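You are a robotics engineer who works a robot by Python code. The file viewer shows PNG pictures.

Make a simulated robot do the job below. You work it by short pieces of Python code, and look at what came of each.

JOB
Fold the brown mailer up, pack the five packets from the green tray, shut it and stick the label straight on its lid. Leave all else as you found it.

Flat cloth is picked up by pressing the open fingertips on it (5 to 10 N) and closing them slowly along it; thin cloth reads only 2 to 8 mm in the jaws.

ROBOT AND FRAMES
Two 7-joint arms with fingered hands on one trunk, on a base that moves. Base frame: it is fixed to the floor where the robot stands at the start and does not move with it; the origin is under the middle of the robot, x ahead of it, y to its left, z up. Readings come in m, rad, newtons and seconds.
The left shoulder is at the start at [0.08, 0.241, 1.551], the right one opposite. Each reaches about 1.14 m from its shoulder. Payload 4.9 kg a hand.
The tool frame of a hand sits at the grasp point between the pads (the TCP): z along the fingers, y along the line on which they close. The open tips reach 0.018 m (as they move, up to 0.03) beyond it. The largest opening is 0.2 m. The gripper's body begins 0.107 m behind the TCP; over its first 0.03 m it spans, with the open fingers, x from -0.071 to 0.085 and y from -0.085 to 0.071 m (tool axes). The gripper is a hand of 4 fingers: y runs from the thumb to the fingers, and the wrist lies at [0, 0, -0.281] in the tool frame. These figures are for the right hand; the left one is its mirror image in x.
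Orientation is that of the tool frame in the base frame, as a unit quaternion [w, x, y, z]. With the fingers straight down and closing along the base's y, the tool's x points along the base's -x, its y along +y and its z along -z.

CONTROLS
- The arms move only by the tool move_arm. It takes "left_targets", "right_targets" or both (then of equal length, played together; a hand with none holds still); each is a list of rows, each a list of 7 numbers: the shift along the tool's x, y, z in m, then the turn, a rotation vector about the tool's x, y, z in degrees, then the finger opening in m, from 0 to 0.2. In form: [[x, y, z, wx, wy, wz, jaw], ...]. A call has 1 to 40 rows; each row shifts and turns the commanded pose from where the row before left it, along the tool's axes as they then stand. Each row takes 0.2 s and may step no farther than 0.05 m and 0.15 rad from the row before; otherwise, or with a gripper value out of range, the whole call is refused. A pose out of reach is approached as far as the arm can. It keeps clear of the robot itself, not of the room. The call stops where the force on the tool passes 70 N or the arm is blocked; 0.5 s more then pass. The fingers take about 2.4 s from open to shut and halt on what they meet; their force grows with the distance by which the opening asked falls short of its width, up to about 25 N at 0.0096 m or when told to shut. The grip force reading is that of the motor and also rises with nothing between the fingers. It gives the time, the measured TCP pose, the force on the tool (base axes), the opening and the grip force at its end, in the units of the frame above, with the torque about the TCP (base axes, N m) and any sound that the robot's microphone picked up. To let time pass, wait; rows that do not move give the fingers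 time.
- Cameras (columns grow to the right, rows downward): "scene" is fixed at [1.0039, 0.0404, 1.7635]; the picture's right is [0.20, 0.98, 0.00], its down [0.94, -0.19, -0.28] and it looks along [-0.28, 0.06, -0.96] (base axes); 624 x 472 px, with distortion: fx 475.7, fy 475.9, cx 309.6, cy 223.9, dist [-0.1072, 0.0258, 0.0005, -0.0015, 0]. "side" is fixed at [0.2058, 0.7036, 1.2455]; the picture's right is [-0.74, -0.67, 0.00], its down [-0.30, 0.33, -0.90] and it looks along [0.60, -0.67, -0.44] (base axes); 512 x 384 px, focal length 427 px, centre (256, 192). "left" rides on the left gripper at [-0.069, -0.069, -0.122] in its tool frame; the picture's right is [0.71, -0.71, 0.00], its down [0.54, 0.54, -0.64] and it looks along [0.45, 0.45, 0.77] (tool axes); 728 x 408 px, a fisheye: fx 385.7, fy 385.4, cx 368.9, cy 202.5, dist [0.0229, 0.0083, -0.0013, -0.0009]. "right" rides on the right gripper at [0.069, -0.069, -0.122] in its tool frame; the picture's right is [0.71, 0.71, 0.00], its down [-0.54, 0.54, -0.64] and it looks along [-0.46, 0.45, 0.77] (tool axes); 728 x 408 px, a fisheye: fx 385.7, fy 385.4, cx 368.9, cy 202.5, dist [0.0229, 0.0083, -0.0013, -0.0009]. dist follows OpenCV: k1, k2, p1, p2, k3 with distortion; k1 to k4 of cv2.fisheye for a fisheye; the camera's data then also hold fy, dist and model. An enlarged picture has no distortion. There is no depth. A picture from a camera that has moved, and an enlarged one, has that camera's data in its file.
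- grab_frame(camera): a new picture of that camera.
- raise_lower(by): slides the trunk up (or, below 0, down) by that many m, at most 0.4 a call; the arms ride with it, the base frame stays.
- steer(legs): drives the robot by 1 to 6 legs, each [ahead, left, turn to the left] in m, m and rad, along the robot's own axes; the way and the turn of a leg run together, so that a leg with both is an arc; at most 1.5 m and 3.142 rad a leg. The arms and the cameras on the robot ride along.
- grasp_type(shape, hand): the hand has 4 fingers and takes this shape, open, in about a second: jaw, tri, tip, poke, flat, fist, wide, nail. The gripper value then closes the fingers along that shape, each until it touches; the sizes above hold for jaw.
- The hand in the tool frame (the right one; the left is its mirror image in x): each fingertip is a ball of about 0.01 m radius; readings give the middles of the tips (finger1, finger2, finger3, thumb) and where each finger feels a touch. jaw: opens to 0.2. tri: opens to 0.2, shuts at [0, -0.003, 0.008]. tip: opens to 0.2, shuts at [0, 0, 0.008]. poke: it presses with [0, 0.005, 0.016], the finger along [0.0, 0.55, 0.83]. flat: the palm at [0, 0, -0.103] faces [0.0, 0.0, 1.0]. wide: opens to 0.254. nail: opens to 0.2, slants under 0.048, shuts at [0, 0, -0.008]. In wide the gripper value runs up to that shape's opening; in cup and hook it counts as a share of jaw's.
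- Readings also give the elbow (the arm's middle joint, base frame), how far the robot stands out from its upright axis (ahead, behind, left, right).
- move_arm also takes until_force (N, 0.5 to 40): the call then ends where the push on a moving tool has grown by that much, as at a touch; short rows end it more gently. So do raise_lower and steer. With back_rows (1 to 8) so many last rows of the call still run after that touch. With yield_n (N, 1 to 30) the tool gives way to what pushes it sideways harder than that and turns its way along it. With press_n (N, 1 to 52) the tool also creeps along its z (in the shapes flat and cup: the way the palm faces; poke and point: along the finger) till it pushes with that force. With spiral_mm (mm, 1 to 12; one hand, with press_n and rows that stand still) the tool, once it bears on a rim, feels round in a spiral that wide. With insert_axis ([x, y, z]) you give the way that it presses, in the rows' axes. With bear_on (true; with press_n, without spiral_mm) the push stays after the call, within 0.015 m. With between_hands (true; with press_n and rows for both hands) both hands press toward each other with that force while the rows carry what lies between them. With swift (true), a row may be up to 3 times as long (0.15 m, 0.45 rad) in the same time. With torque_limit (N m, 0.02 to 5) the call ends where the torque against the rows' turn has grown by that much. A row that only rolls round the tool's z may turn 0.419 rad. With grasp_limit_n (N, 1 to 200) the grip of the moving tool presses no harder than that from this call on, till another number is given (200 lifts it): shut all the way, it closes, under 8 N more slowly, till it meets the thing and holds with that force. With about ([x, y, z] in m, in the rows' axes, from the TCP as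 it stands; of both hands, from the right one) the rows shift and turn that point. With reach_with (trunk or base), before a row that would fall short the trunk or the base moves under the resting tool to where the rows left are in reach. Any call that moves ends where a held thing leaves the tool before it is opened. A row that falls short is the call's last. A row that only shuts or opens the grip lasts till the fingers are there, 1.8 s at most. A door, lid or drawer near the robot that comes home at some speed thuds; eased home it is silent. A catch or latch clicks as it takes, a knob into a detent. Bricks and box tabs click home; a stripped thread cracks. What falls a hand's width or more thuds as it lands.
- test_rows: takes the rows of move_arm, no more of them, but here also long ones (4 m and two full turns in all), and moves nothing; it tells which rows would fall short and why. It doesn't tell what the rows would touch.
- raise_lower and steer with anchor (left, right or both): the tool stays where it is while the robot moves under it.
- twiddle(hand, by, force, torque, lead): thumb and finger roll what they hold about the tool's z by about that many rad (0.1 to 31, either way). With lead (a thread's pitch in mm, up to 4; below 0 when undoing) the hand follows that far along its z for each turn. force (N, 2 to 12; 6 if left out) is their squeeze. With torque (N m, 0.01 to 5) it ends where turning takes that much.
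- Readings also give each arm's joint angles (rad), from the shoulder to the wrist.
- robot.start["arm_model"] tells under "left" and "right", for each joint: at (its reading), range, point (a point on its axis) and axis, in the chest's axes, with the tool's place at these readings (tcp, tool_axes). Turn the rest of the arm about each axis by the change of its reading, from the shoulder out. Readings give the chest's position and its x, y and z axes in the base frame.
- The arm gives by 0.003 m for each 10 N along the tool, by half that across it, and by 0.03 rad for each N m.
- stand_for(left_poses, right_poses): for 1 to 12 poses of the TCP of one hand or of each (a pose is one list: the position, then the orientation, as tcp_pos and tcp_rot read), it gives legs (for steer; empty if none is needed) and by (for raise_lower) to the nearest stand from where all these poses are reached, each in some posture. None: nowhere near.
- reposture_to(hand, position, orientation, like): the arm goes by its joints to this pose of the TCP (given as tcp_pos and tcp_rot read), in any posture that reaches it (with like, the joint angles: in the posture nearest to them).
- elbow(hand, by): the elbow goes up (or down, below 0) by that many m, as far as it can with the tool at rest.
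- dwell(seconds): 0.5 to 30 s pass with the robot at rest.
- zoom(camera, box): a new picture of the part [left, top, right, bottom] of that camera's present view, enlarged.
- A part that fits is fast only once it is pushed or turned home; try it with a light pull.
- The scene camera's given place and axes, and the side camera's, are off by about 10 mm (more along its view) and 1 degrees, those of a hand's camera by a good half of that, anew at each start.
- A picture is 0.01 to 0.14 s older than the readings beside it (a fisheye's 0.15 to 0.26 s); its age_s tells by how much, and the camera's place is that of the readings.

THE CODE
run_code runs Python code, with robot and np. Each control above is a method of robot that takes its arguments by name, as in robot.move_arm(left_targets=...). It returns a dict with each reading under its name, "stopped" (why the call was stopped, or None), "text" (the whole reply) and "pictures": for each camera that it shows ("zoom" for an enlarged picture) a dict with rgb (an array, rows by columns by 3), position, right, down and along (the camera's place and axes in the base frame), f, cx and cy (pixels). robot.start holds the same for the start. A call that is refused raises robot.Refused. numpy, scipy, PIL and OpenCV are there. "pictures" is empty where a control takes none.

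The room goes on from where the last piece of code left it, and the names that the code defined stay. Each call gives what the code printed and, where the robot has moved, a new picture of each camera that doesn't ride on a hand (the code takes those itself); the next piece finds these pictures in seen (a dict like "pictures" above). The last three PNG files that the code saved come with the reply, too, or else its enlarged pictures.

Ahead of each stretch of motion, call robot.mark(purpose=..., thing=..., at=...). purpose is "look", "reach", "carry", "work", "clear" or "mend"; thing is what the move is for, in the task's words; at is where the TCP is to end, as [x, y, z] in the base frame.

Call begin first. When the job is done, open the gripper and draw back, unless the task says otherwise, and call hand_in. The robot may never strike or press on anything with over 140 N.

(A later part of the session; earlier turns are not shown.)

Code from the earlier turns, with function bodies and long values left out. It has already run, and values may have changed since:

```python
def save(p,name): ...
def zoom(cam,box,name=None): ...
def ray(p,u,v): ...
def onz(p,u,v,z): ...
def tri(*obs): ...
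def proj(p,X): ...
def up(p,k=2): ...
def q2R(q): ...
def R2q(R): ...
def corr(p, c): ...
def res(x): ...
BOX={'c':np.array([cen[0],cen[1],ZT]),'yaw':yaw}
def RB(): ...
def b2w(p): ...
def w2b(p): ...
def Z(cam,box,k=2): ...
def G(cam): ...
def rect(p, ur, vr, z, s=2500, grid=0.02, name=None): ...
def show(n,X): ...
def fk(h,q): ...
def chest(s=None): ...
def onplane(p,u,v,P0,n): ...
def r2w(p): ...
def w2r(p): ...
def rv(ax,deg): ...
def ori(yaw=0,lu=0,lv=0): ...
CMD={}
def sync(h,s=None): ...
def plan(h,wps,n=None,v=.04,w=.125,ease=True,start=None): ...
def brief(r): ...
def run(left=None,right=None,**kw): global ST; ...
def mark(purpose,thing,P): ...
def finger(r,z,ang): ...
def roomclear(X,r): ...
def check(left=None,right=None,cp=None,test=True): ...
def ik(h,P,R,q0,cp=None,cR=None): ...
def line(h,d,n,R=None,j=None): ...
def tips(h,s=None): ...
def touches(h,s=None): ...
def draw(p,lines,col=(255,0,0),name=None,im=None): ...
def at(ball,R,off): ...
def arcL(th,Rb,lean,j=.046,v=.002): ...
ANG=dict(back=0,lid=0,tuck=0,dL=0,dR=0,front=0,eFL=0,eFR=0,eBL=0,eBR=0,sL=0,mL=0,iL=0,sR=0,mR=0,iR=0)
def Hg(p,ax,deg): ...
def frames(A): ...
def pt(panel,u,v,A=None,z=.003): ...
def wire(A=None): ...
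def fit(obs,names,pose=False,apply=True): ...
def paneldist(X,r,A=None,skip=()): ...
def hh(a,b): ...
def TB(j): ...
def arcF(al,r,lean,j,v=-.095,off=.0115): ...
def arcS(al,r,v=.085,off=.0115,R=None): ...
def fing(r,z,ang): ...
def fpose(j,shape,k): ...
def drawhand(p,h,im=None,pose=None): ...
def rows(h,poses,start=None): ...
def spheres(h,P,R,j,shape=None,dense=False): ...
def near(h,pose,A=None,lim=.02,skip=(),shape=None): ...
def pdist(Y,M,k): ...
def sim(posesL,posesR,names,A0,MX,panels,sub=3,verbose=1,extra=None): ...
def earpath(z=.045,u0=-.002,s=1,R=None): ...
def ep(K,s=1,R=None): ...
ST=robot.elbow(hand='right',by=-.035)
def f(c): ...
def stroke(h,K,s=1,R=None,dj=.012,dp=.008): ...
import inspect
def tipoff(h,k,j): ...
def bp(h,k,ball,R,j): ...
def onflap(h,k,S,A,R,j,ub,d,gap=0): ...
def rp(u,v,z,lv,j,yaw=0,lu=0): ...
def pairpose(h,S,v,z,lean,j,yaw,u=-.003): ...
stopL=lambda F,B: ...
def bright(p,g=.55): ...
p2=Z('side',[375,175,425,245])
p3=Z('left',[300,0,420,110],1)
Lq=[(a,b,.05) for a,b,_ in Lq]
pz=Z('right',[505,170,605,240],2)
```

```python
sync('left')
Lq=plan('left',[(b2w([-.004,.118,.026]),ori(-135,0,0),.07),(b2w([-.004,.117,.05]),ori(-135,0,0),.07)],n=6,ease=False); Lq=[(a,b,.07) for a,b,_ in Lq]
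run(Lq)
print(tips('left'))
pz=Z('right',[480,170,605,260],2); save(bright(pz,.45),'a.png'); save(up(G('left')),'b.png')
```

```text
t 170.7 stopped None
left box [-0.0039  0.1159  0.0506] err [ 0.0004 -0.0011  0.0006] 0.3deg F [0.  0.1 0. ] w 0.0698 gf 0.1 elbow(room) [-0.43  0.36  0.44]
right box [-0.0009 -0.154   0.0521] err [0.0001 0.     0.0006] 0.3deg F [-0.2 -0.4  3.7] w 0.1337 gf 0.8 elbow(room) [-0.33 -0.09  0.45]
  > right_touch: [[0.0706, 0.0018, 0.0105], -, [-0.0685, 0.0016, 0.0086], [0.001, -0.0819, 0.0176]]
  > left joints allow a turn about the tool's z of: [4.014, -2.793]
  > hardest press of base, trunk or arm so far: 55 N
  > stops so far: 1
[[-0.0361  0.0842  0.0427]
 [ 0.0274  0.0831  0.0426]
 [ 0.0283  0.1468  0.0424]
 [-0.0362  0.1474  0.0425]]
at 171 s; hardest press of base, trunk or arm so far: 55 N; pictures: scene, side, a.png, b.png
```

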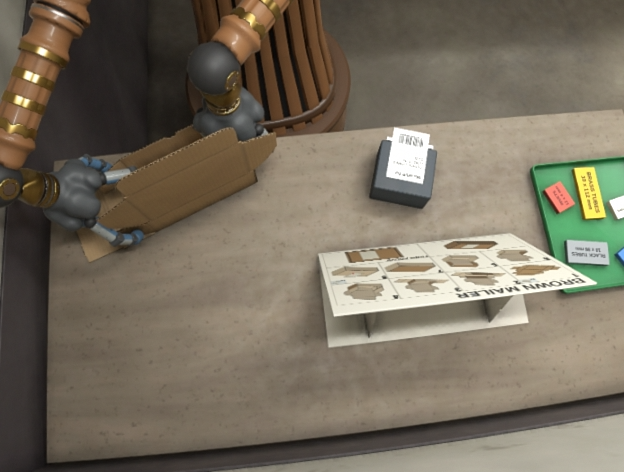

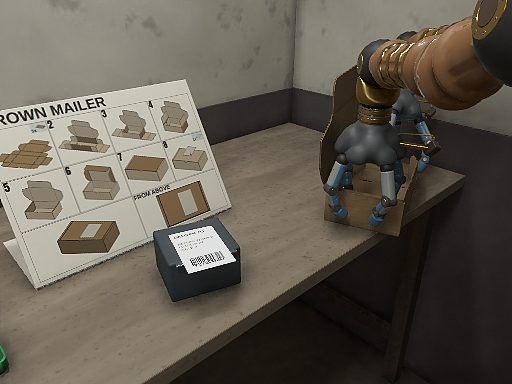

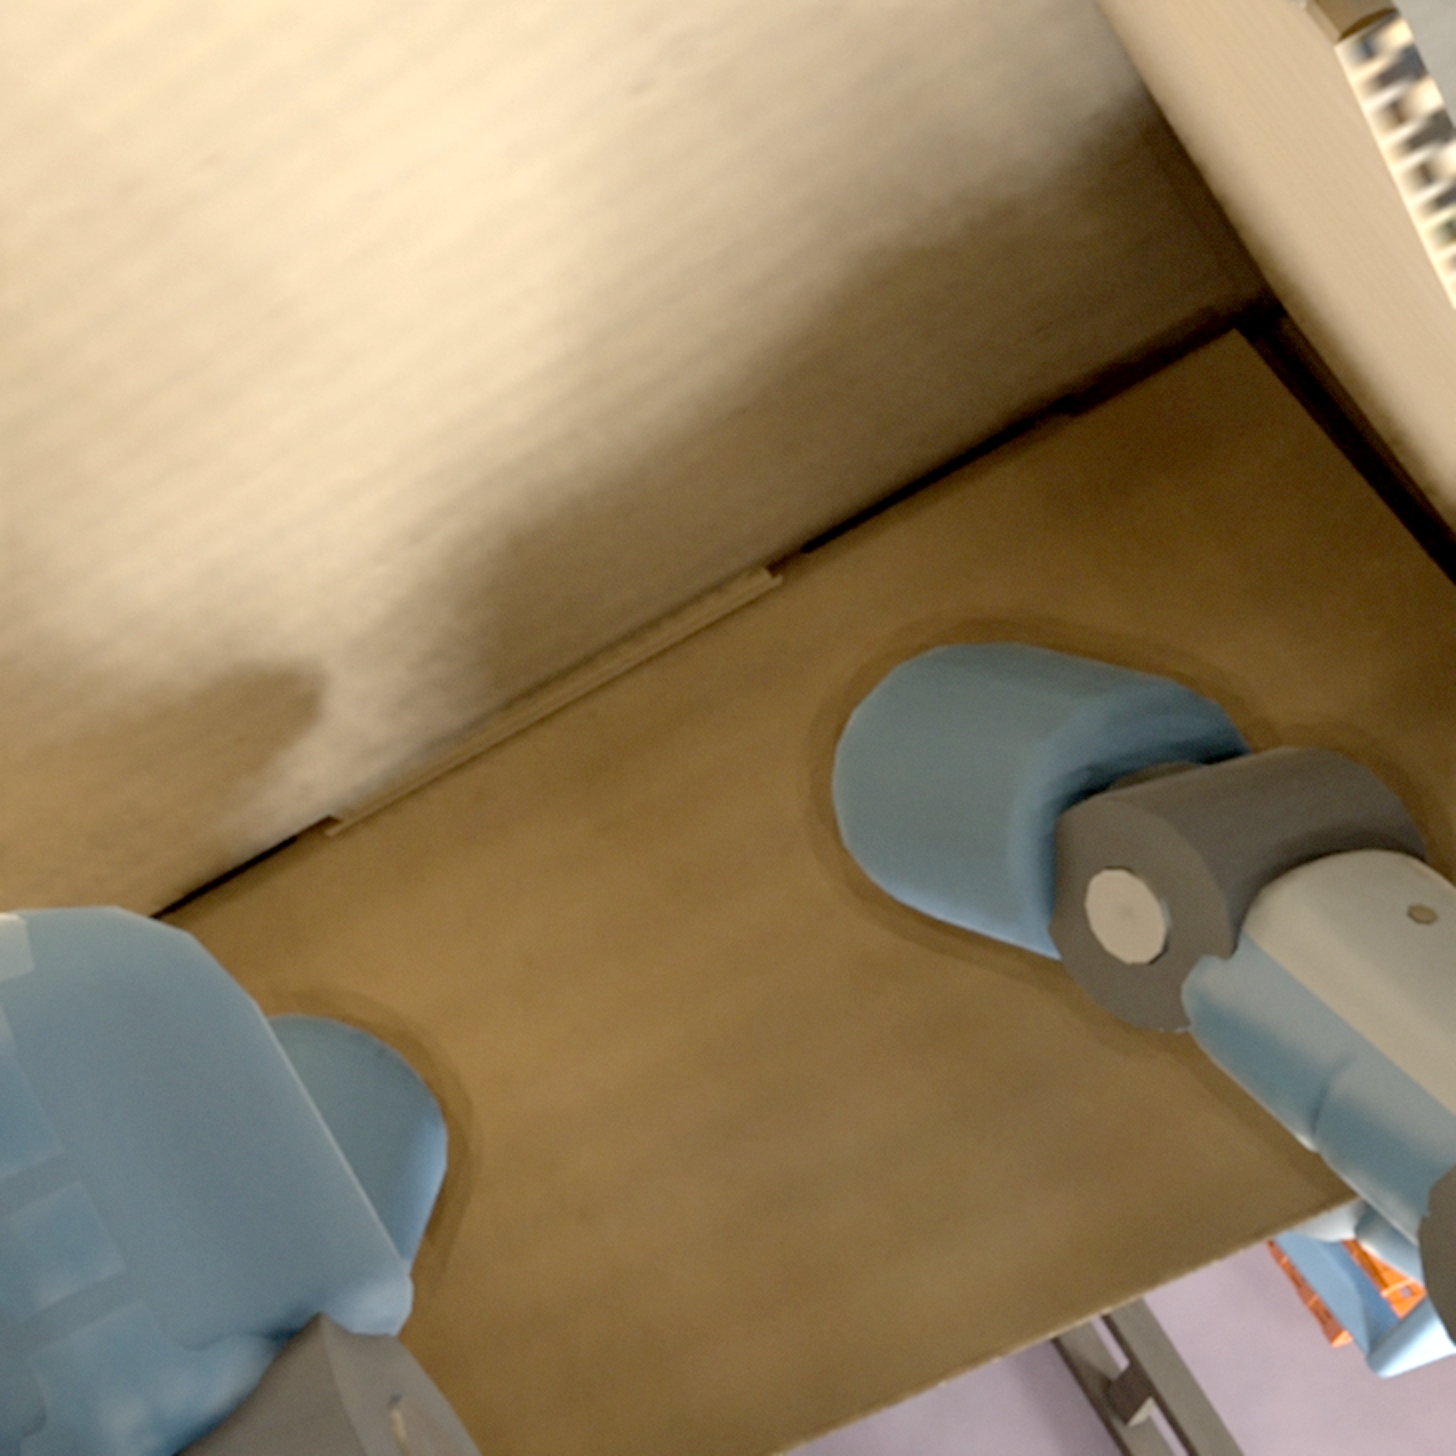

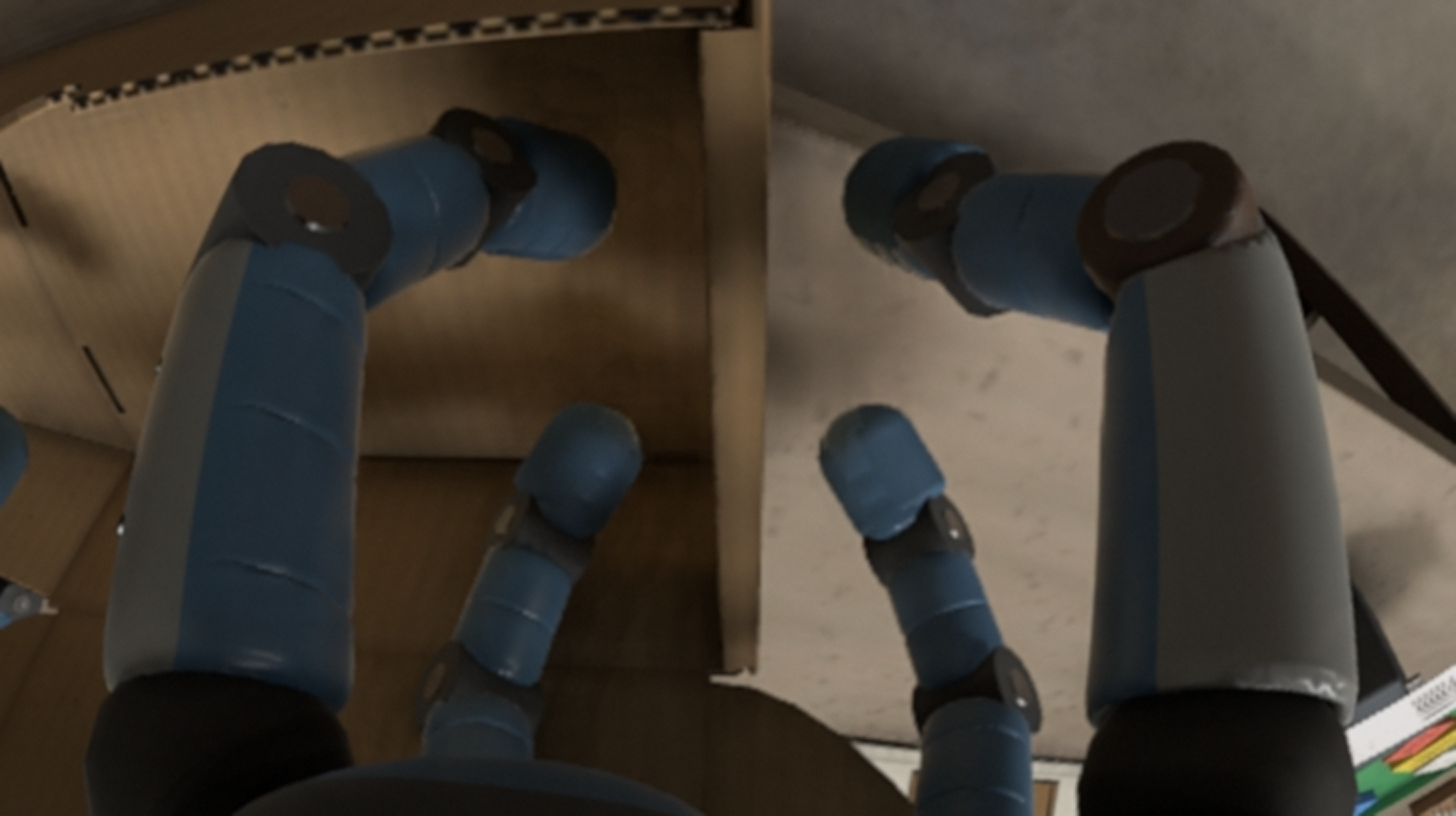

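```python
p3=up(G('left'))
for px in[(700,30),(752,28),(772,30),(722,672),(757,672)]: print(px,np.round(w2b(onz(p3,*px,.78+.0775)),4))
p2=Z('side',[305,165,425,255]); p1=Z('scene',[60,110,300,270]); 
save(p2,'a.png'); save(draw(p1,wire()),'b.png'); save(draw(up(G('right')),wire()),'c.png')
```

```text
(700, 30) [-0.0773  0.1107  0.0775]
(752, 28) [-0.0776  0.1172  0.0775]
(772, 30) [-0.0774  0.1197  0.0775]
(722, 672) [0.0729 0.1116 0.0775]
(757, 672) [0.0727 0.1204 0.0775]
at 171 s; hardest press of base, trunk or arm so far: 55 N; pictures: a.png, b.png, c.png
```

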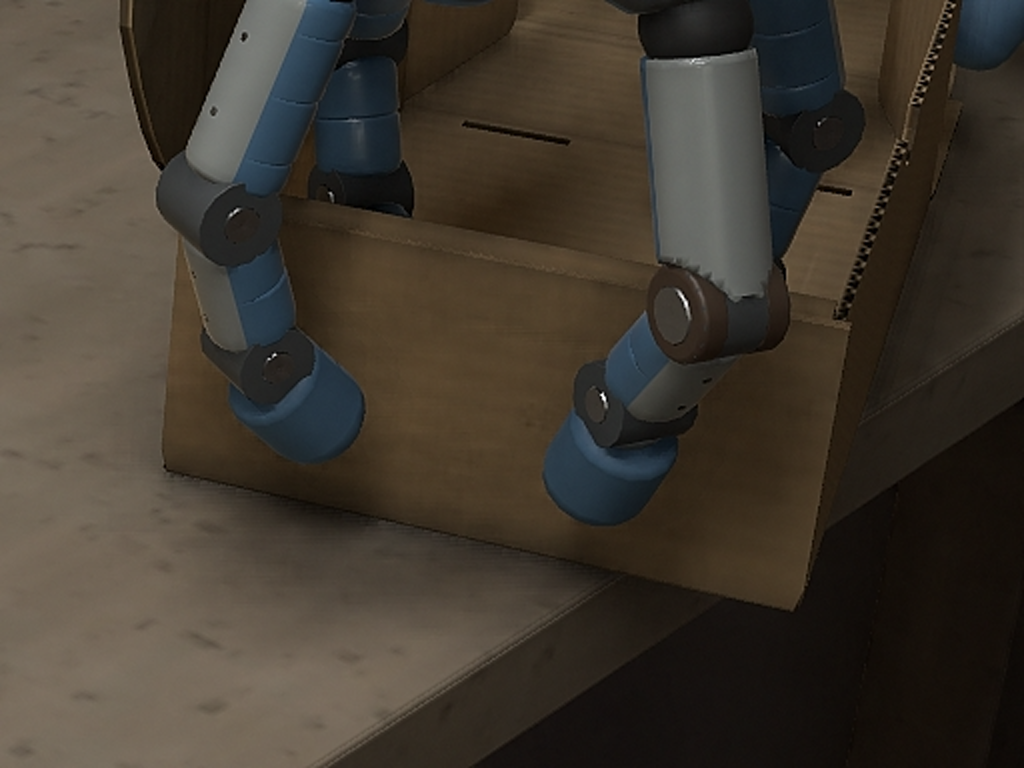

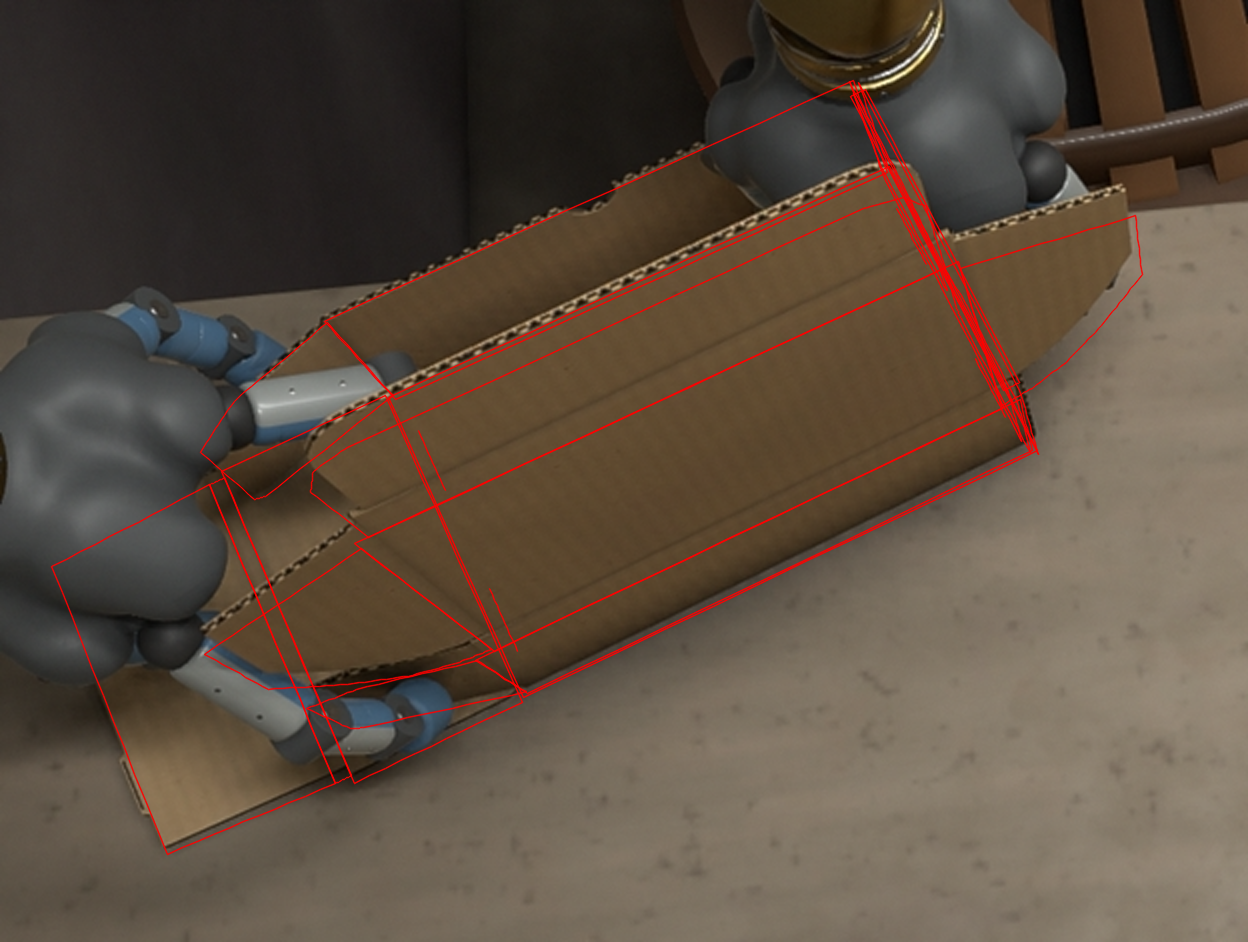

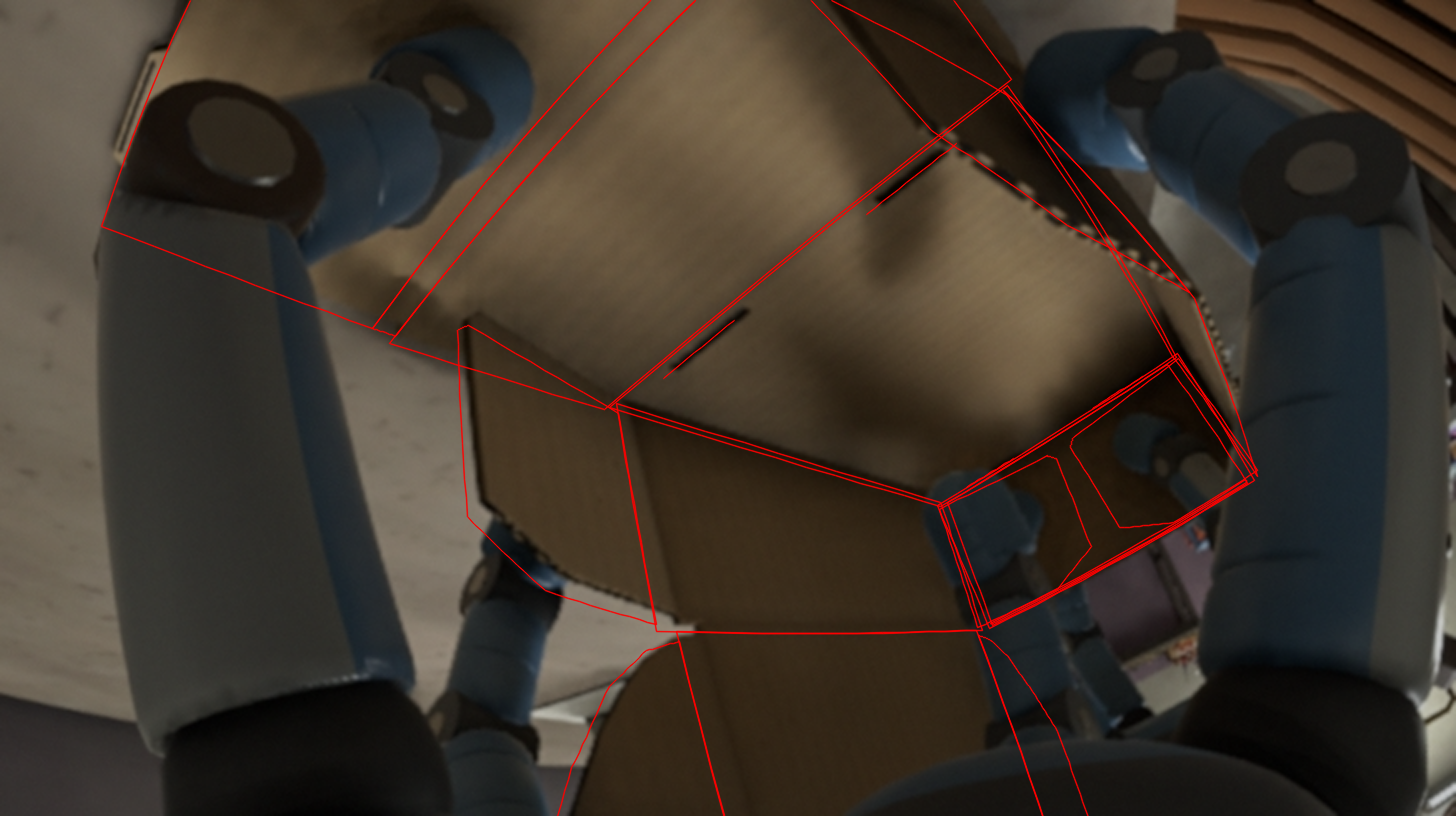

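```python
BOX['c']=b2w([-.002,-.001,0]); 
ANG.update(front=88,back=90,lid=0,eFR=16,eBR=19)
W_=[pairpose('left','L',.087,.085,0,.07,-135,u=-.002),pairpose('left','L',.101,.099,0,.07,-135,u=-.002),pairpose('left','L',.1145,.0925,0,.07,-135,u=-.002)]
Lq=plan('left',W_,n=7)
print([near('left',p_,ANG,.004) for p_ in Lq])
mark('work','top of the left inner wall',Lq[-1][0])
run(Lq)
run(line('left',[0,0,-.004],2)+[line('left',[0,0,-.004],2)[-1]]*3,press_n=18)
print(tips('left'),touches('left'))
pz=Z('right',[480,170,605,260],2); save(bright(pz,.45),'a.png'); save(up(G('left')),'b.png')
```

```text
[{}, {}, {}, {}, {}, {}, {'mL': (0.003, 'f1tip'), 'iL': (0.003, 'f1tip')}]
t 172.5 stopped None
left box [-0.0022  0.1448  0.1021] err [ 0.0002 -0.0015  0.0016] 0.3deg F [-0.4  0.5  0.4] w 0.0698 gf 0.1 elbow(room) [-0.46  0.38  0.42]
right box [ 0.0011 -0.153   0.0521] err [0.0001 0.     0.0006] 0.3deg F [-0.  -1.1  4. ] w 0.1338 gf 0.8 elbow(room) [-0.33 -0.09  0.45]
  > right_touch: [[0.0697, 0.002, 0.0098], -, [-0.0694, 0.002, 0.0092], [0.0028, -0.082, 0.0183]]
  > left joints allow a turn about the tool's z of: [4.189, -2.793]
  > hardest press of base, trunk or arm so far: 55 N
  > stops so far: 1
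t 174.0 stopped None
left box [-0.0027  0.1425  0.096 ] err [0. 0. 0.] 0.0deg F [-2.2  0.3 19.8] w 0.0703 gf 0.2 elbow(room) [-0.46  0.38  0.42]
right box [ 0.0008 -0.1528  0.0521] err [-0.0002  0.0001  0.0006] 0.5deg F [ 0.3 -0.5  5.1] w 0.1338 gf 0.7 elbow(room) [-0.33 -0.09  0.46]
  > left_mean force: [-1.48, -1.25, 18.37]
  > left_touch: [[-0.0427, -0.0046, 0.019], [0.0045, 0.0429, 0.0195], -, -]
  > right_mean force: [0.77, -0.36, 4.25]
  > right_touch: [[0.0702, 0.002, 0.0098], -, [-0.069, 0.0019, 0.0091], [0.0026, -0.0826, 0.0176]]
  > left joints allow a turn about the tool's z of: [4.014, -2.793]
  > heard: click, click
  > hardest press of base, trunk or arm so far: 55 N
  > stops so far: 1
[[-0.0347  0.1121  0.0883]
 [ 0.0284  0.1103  0.0889]
 [ 0.0293  0.1735  0.0874]
 [-0.0352  0.1738  0.0874]] [[-0.0361, 0.1153, 0.0774], [0.0309, 0.1151, 0.077], None, None]
at 174 s; hardest press of base, trunk or arm so far: 55 N; pictures: scene, side, a.png, b.png
```

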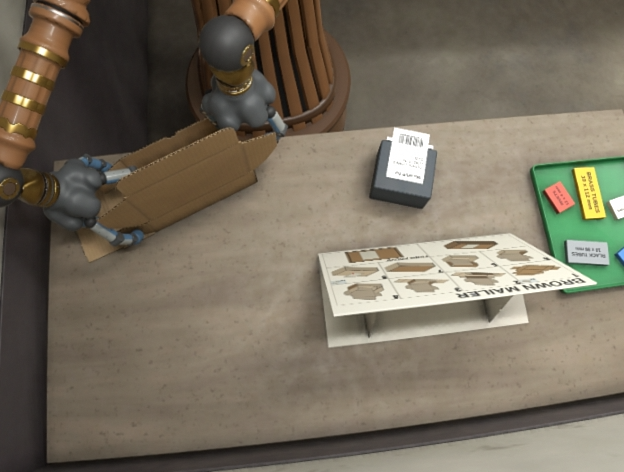

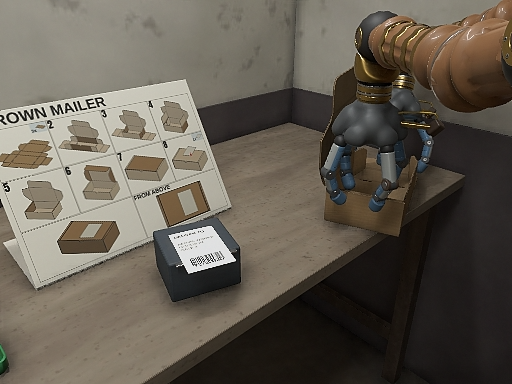

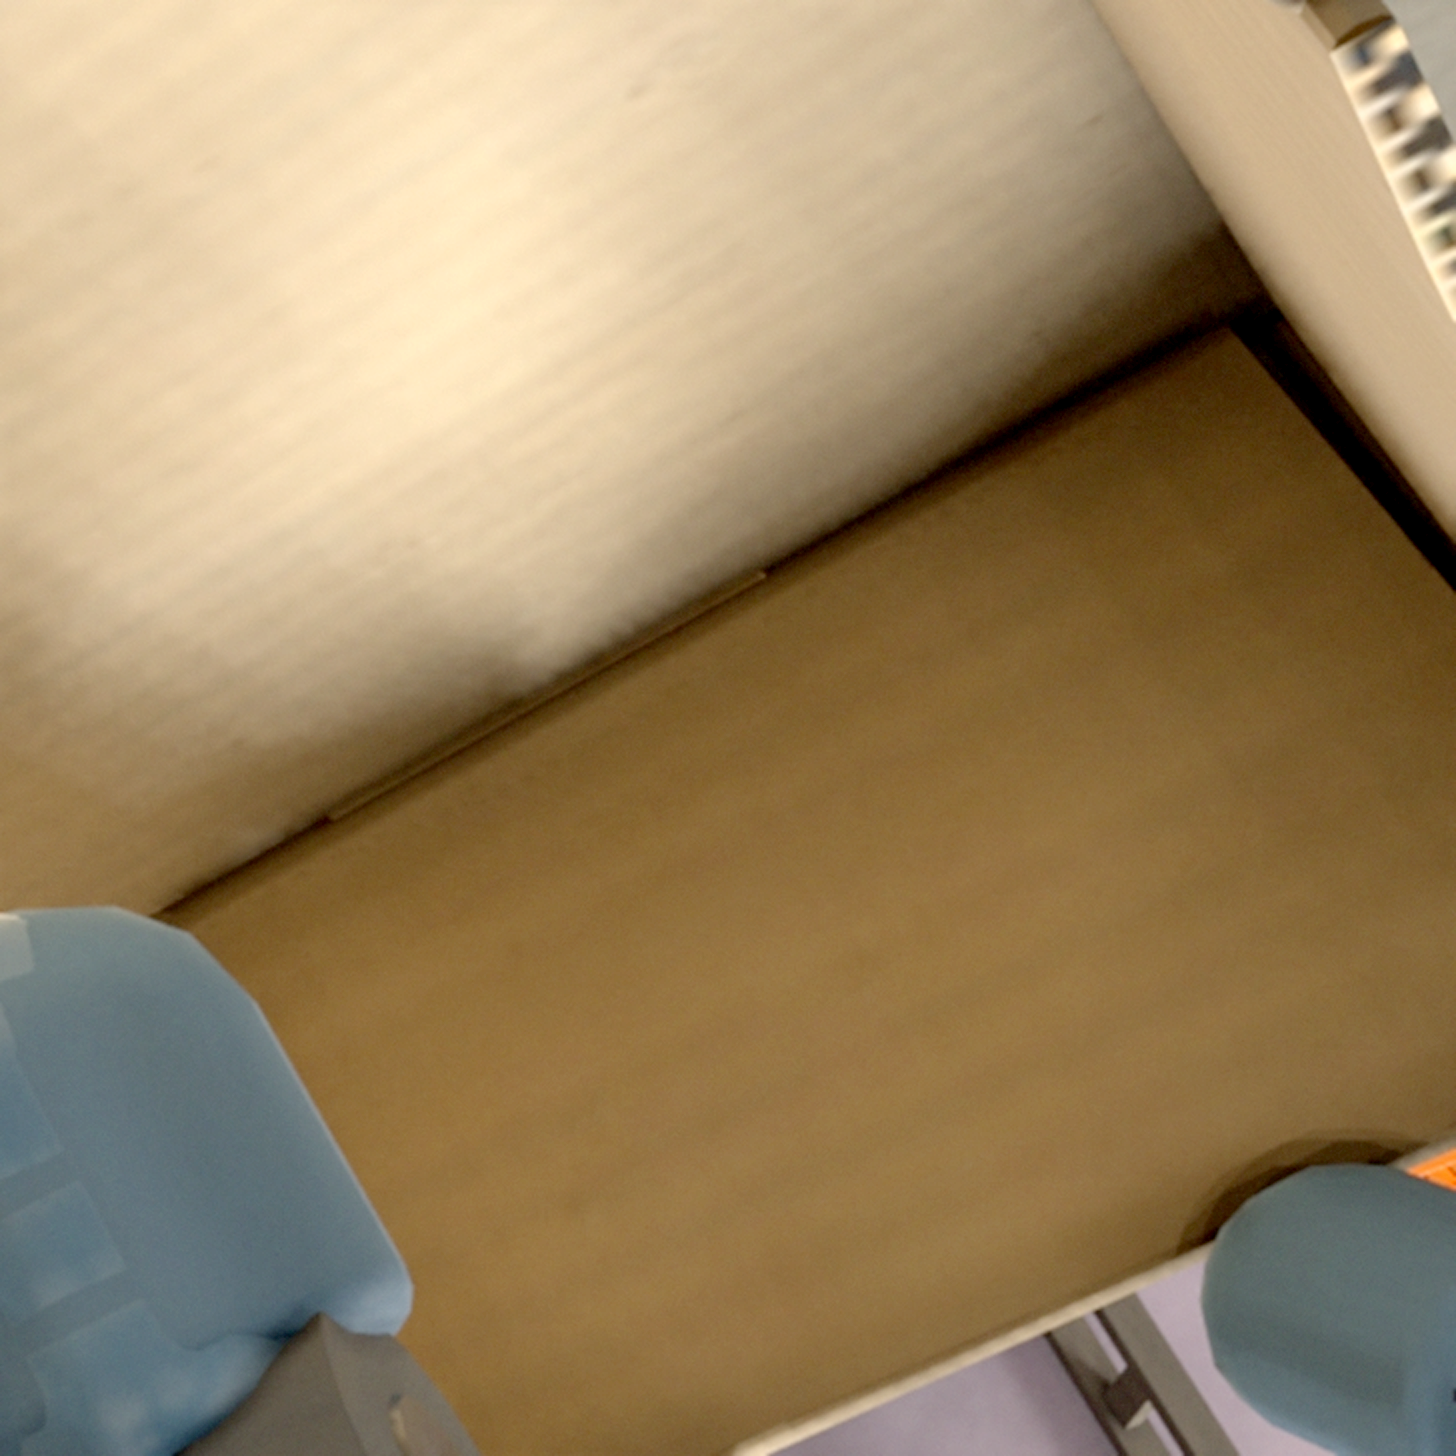

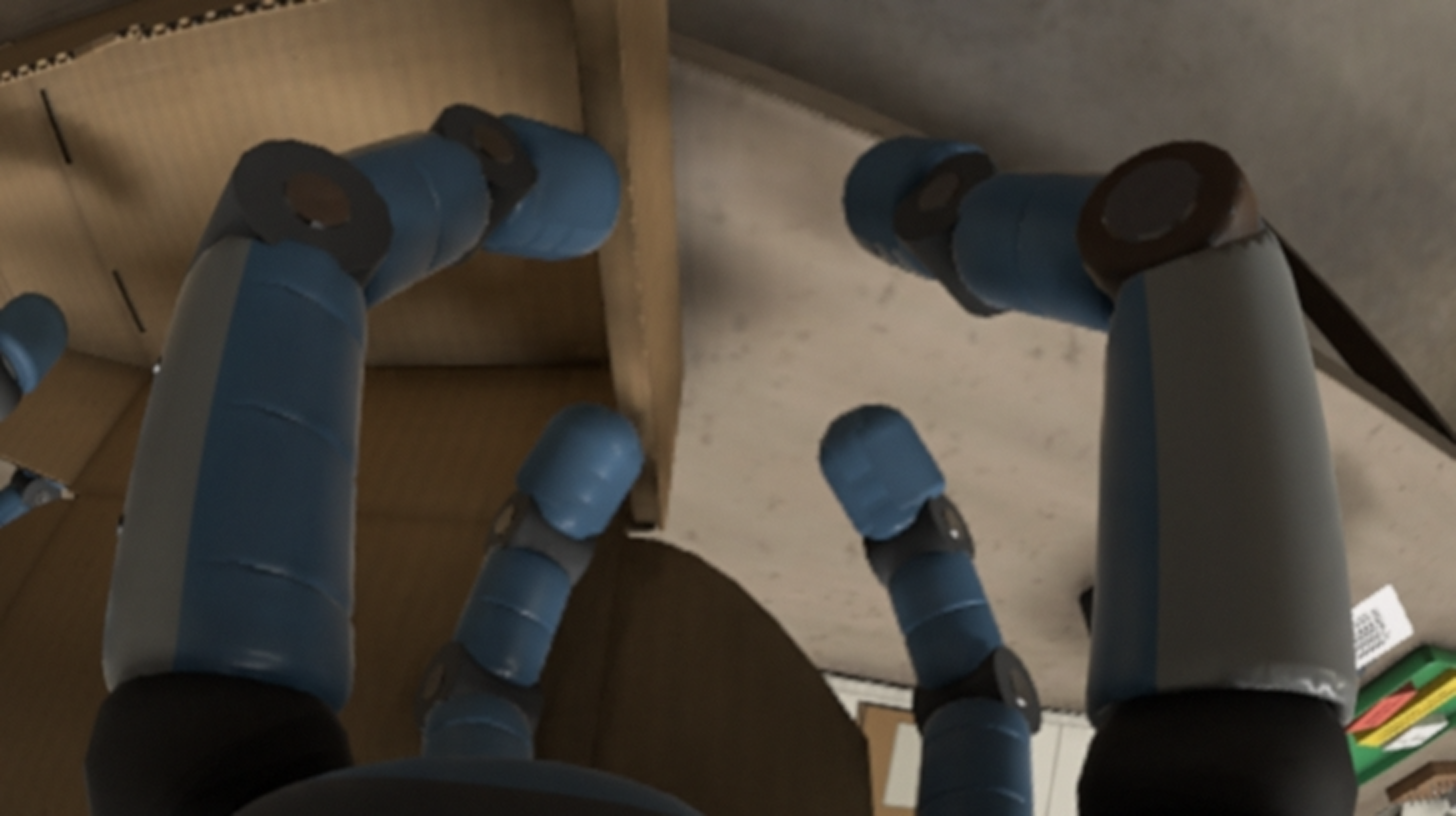

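```python
def ear(u,v,z,j,lv=-24,lu=-3):
    R=ori(0,lu,lv); return (b2w([u,v,z])-R@np.array([0,0,.008]),R,j)
WE=[ear(0,-.161,.05,.125,lu=0),ear(0,-.165,.05,.088,lu=-1),ear(-.001,-.159,.048,.06,lu=-2),ear(-.002,-.149,.046,.034)]
Ra=plan('right',WE,n=11,ease=False)
WE2=[ear(-.002,-.125,.045,.036),ear(-.002,-.10,.045,.038),ear(-.002,-.083,.045,.038)]
Rb=plan('right',WE2,n=7,start=Ra[-1],ease=False)
o,MXs=sim([tuple(CMD['left'])],Ra+Rb,['eFR','eBR'],ANG,dict(eFR=16,eBR=19),['eFR','eBR'],verbose=1)
for i,p_ in enumerate(Ra+Rb): print(i,near('right',p_,o[i],.008,skip=('eFR','eBR')))
check(None,Ra+Rb,test=False)
```

```text
0 {'eFR': 18, 'eBR': 19} ['eFR:Rf1tip', 'eBR:Rf3tip']
1 {'eFR': 22, 'eBR': 20} ['eFR:Rf1tip', 'eBR:Rf3tip']
2 {'eFR': 23, 'eBR': 20} ['eFR:Rf1tip', 'eBR:Rf3tip']
3 {'eFR': 23, 'eBR': 21} ['eFR:Rf1tip', 'eBR:Rf3tip']
4 {'eFR': 33, 'eBR': 32} ['eFR:Rf1tip', 'eBR:Rf3tip']
5 {'eFR': 42, 'eBR': 40} ['eFR:Rf1tip', 'eBR:Rf3tip']
6 {'eFR': 49, 'eBR': 48} ['eFR:Rf1tip', 'eBR:Rf3tip']
7 {'eFR': 56, 'eBR': 56} ['eFR:Rf1tip', 'eBR:Rf3tip']
8 {'eFR': 61, 'eBR': 61} ['eFR:Rf1tip', 'eBR:Rf3tip']
9 {'eFR': 65, 'eBR': 66} ['eFR:Rf1tip', 'eBR:Rf3tip']
10 {'eFR': 70, 'eBR': 70} ['eFR:Rf1tip', 'eBR:Rf3tip']
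11 {'eFR': 79, 'eBR': 79} ['eFR:Rf1tip', 'eBR:Rf3tip']
12 {'eFR': 90, 'eBR': 90} ['eFR:Rf1tip', 'eBR:Rf3tip']
13 {'eFR': 100, 'eBR': 100} ['eFR:Rf1tip', 'eBR:Rf3tip']
14 {'eFR': 111, 'eBR': 111} ['eFR:Rf1tip', 'eBR:Rf3tip']
15 {'eFR': 123, 'eBR': 121} ['eFR:Rf1tip', 'eBR:Rf3tip']
16 {'eFR': 135, 'eBR': 130} ['eFR:Rf1mid', 'eBR:Rf3tip']
17 {'eFR': 140, 'eBR': 137} ['eFR:Rf1mid', 'eBR:Rf3m2']
0 {'dR': (0.005, 'f3prox'), 'iR': (0.001, 'thtip')}
1 {'dR': (0.007, 'f3prox'), 'iR': (0.004, 'thtip')}
2 {'iR': (0.006, 'thtip')}
3 {'iR': (0.007, 'thtip')}
4 {}
5 {}
6 {}
7 {}
8 {}
9 {}
10 {}
11 {'dR': (0.005, 'f3pip')}
12 {'dR': (0.001, 'f3pip')}
13 {'dR': (-0.0, 'f3pip')}
14 {'front': (0.007, 'f1pip'), 'dR': (-0.001, 'f3pip')}
15 {'front': (0.002, 'f1pip'), 'lid': (0.005, 'f3pip'), 'dR': (-0.001, 'f3pip')}
16 {'front': (0.001, 'f1pip'), 'lid': (-0.0, 'f3pip'), 'dR': (-0.001, 'f3pip')}
17 {'front': (0.001, 'f1pip'), 'lid': (-0.001, 'f3pip'), 'dR': (-0.001, 'f3pip')}
rows 18 {('right', 'wall'): (0.026, 5), ('right', 'table'): (0.004, 0), 'hands': (0.116, 17)}
  q end {'left': array([-0.66,  0.2 , -0.  ,  1.37,  0.01, -1.55,  0.14]), 'right': array([ 0.36,  0.23, -0.01,  1.15,  0.37, -1.6 , -2.22])}
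at 174 s; hardest press of base, trunk or arm so far: 55 N; pictures: none, as the robot has not moved
```

```python
WE=[ear(0,-.160,.05,.125,-23,0),ear(0,-.163,.051,.088,-22,-1),ear(-.001,-.158,.05,.058,-22,-2),ear(-.002,-.149,.05,.03,-23,-3)]
Ra=plan('right',WE,n=11,ease=False)
WE2=[ear(-.002,-.125,.05,.03,-24),ear(-.002,-.104,.051,.03,-24),ear(-.002,-.088,.051,.03,-24)]
Rb=plan('right',WE2,n=7,start=Ra[-1],ease=False)
o,MXs=sim([tuple(CMD['left'])],Ra+Rb,['eFR','eBR'],ANG,dict(eFR=16,eBR=19),['eFR','eBR'],verbose=1)
for i,p_ in enumerate(Ra+Rb): print(i,near('right',p_,o[i],.006,skip=('eFR','eBR')))
check(None,Ra+Rb,test=False)
```

```text
0 {'eFR': 18, 'eBR': 19} ['eFR:Rf1tip', 'eBR:Rf3tip']
1 {'eFR': 22, 'eBR': 20} ['eFR:Rf1tip', 'eBR:Rf3tip']
2 {'eFR': 23, 'eBR': 21} ['eFR:Rf1tip', 'eBR:Rf3tip']
3 {'eFR': 25, 'eBR': 23} ['eFR:Rf1tip', 'eBR:Rf3tip']
4 {'eFR': 33, 'eBR': 31} ['eFR:Rf1tip', 'eBR:Rf3tip']
5 {'eFR': 40, 'eBR': 38} ['eFR:Rf1tip', 'eBR:Rf3tip']
6 {'eFR': 47, 'eBR': 46} ['eFR:Rf1tip', 'eBR:Rf3tip']
7 {'eFR': 55, 'eBR': 55} ['eFR:Rf1tip', 'eBR:Rf3tip']
8 {'eFR': 61, 'eBR': 61} ['eFR:Rf1tip', 'eBR:Rf3tip']
9 {'eFR': 66, 'eBR': 66} ['eFR:Rf1tip', 'eBR:Rf3tip']
10 {'eFR': 71, 'eBR': 71} ['eFR:Rf1tip', 'eBR:Rf3tip']
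11 {'eFR': 79, 'eBR': 79} ['eFR:Rf1tip', 'eBR:Rf3tip']
12 {'eFR': 88, 'eBR': 88} ['eFR:Rf1tip', 'eBR:Rf3tip']
13 {'eFR': 96, 'eBR': 97} ['eFR:Rf1tip', 'eBR:Rf3tip']
14 {'eFR': 106, 'eBR': 106} ['eFR:Rf2tip', 'eBR:Rf2tip']
15 {'eFR': 116, 'eBR': 116} ['eFR:Rf1tip', 'eBR:Rf3tip']
16 {'eFR': 126, 'eBR': 124} ['eFR:Rf1dip', 'eBR:Rf3tip']
17 {'eFR': 135, 'eBR': 131} ['eFR:Rf1m2', 'eBR:Rf3dip']
0 {'dR': (0.005, 'f3prox'), 'iR': (0.002, 'thtip')}
1 {'iR': (0.004, 'thtip')}
2 {}
3 {}
4 {}
5 {}
6 {}
7 {}
8 {}
9 {}
10 {}
11 {'dR': (0.005, 'f3pip')}
12 {'dR': (0.003, 'f3pip')}
13 {'dR': (0.002, 'f3pip')}
14 {'dR': (0.002, 'f3pip')}
15 {'dR': (0.002, 'f3pip')}
16 {'lid': (0.005, 'f3pip'), 'dR': (0.002, 'f3pip')}
17 {'lid': (0.002, 'f3pip'), 'dR': (0.002, 'f3pip')}
rows 18 {('right', 'wall'): (0.036, 4), ('right', 'table'): (0.005, 0), 'hands': (0.123, 17)}
  q end {'left': array([-0.66,  0.2 , -0.  ,  1.37,  0.01, -1.55,  0.14]), 'right': array([ 0.36,  0.24, -0.01,  1.17,  0.37, -1.61, -2.23])}
at 174 s; hardest press of base, trunk or arm so far: 55 N; pictures: none, as the robot has not moved
```

```python
mark('work','right ears of the mailer',Rb[-1][0])
run(None,Ra+[Ra[-1]],grasp_limit_n=14)
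print(tips('right')); print(np.round(ST['right_fingertips'],4))
ANG.update(o[10])
p1=Z('scene',[20,110,260,290]); p3=up(G('right'))
draw(p1,wire(),name='a.png'); save(drawhand(p3,'right',im=draw(p3,wire()),pose=CMD['right']),'c.png')
```

```text
t 177.1 stopped None
left box [-0.0034  0.1436  0.0959] err [-0.001   0.0008 -0.0001] 0.1deg F [-3.2  2.4 19.3] w 0.0701 gf 0.1 elbow(room) [-0.46  0.38  0.42]
right box [-0.0031 -0.1523  0.0578] err [-0.0006 -0.0003  0.0004] 0.1deg F [ 0.6 -2.2 -0.4] w 0.0602 gf 14.2 elbow(room) [-0.35 -0.08  0.44]
  > left_touch: [[-0.0431, -0.005, 0.019], [0.0049, 0.0437, 0.0187], -, -]
  > right_touch: [[0.0451, 0.0047, 0.0155], -, [-0.044, 0.0062, 0.0082], -]
  > right joints allow a turn about the tool's z of: [5.934, -0.524]
  > hardest press of base, trunk or arm so far: 55 N
  > stops so far: 1
[[-0.0507 -0.1508  0.0505]
 [-0.0032 -0.1379  0.0647]
 [ 0.0463 -0.1522  0.0553]
 [-0.0031 -0.1696  0.0473]]
[[ 0.0479 -0.001   0.0049]
 [-0.0001  0.0159 -0.0007]
 [-0.0492 -0.0015  0.0048]
 [ 0.0004 -0.0201  0.0028]]
at 178 s; hardest press of base, trunk or arm so far: 55 N; pictures: scene, side, a.png, c.png
```

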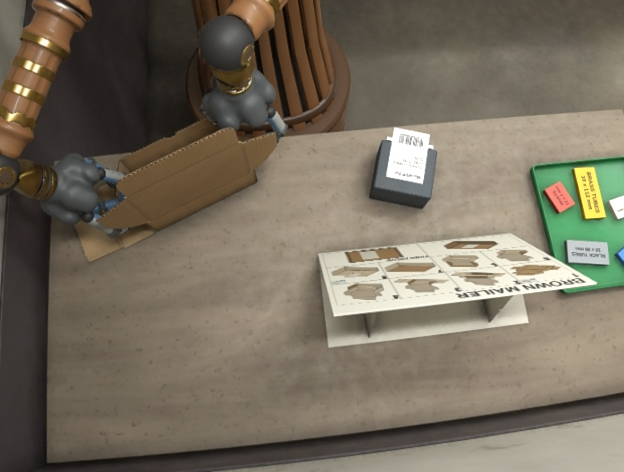

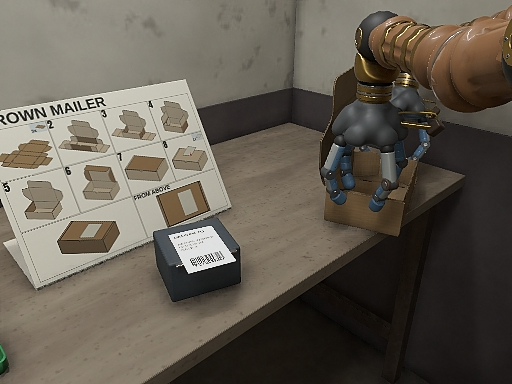

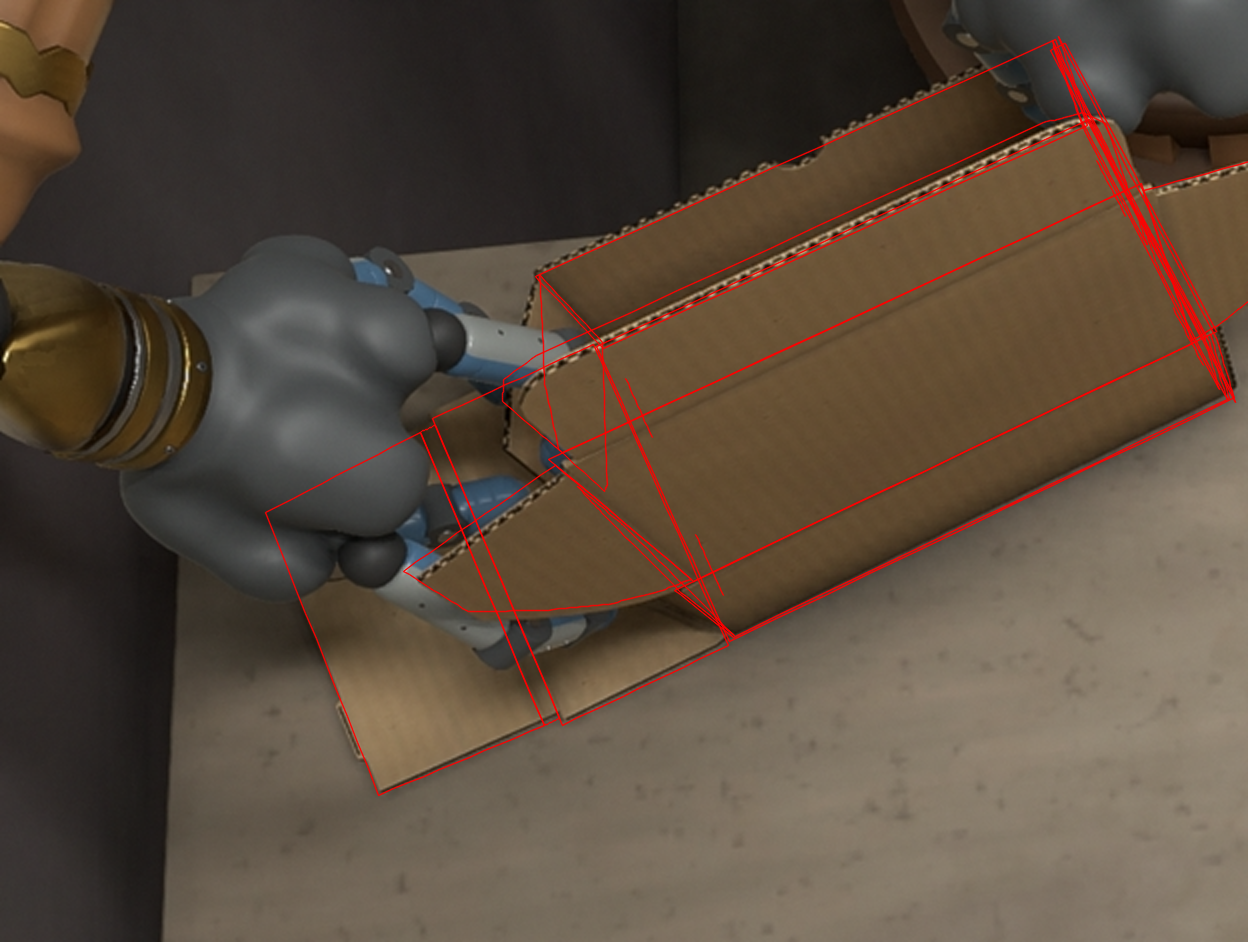

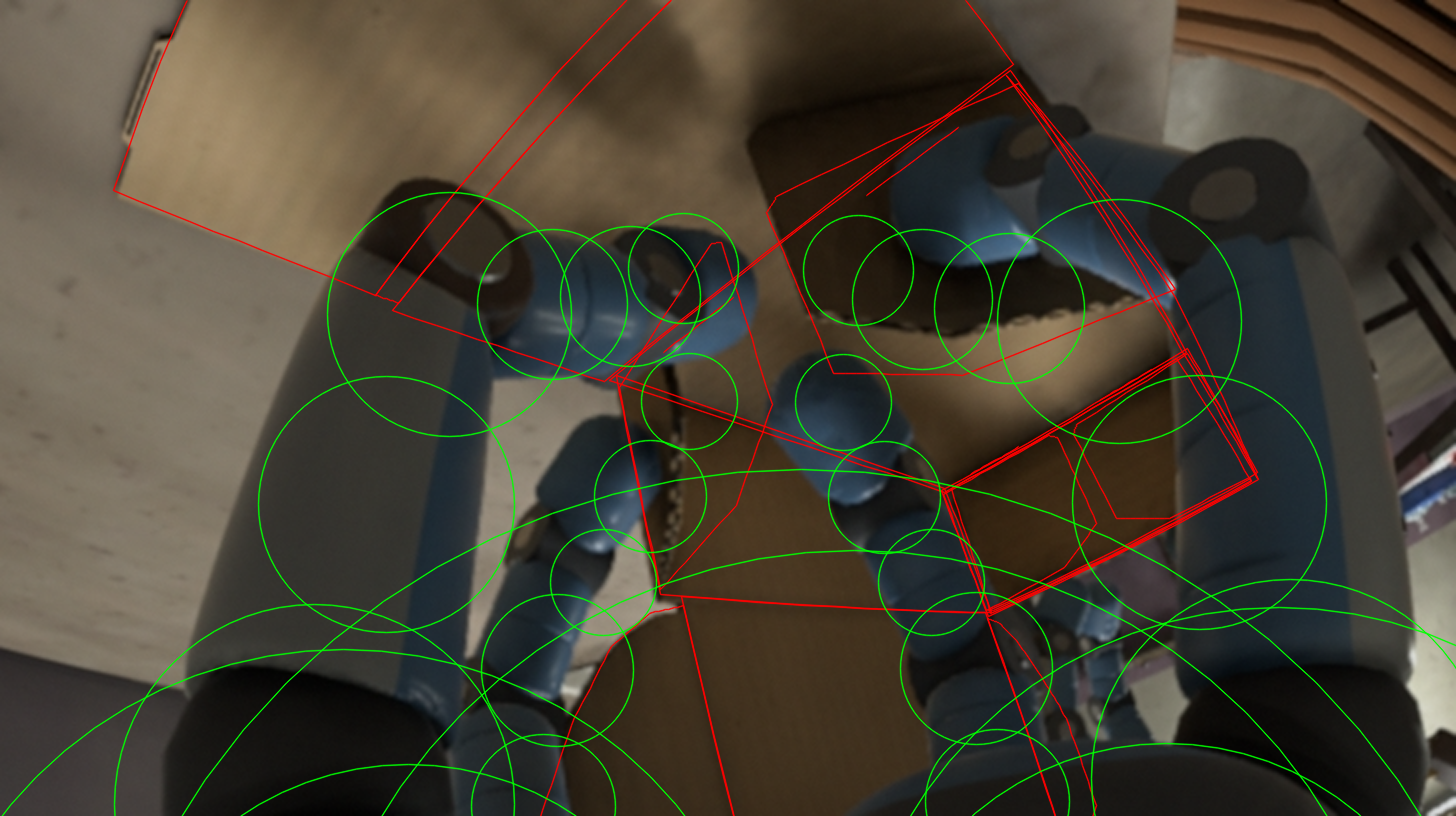

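```python
P_0,R_0,_=CMD['right']
run(None,[(P_0,R_0,.034)],grasp_limit_n=200)
print(tips('right')); print(np.round(ST['right_fingertips'],4))
p3=up(G('right'))
save(drawhand(p3,'right',im=draw(p3,wire()),pose=CMD['right']),'c.png')
```

```text
t 185.0 stopped None
left box [-0.003   0.1433  0.0956] err [-0.0005  0.0006 -0.0004] 0.3deg F [-2.3  0.8 17.9] w 0.07 gf 0.1 elbow(room) [-0.46  0.38  0.42]
right box [-0.0027 -0.1523  0.0578] err [-0.0002 -0.0002  0.0004] 0.1deg F [-0.5 -1.1  0.4] w 0.0407 gf 19.3 elbow(room) [-0.35 -0.08  0.44]
  > left_mean force: [-3.32, 1.48, 19.4]
  > left_touch: [[-0.0438, -0.0047, 0.019], [0.0061, 0.0431, 0.0191], -, -]
  > right_mean force: [0.56, -1.32, 0.08]
  > right_touch: [[0.0202, 0.0051, 0.0103], -, [-0.0214, 0.0044, 0.0099], -]
  > right joints allow a turn about the tool's z of: [5.934, -0.524]
  > hardest press of base, trunk or arm so far: 55 N
  > stops so far: 1
[[-0.0274 -0.1529  0.0569]
 [-0.0033 -0.1496  0.0628]
 [ 0.0239 -0.1533  0.0587]
 [-0.0024 -0.1627  0.0531]]
[[ 0.0247 -0.0007 -0.0007]
 [ 0.0004  0.0044 -0.0036]
 [-0.0266 -0.0009  0.0001]
 [-0.0001 -0.0114  0.0002]]
at 185 s; hardest press of base, trunk or arm so far: 55 N; pictures: scene, side, c.png
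```

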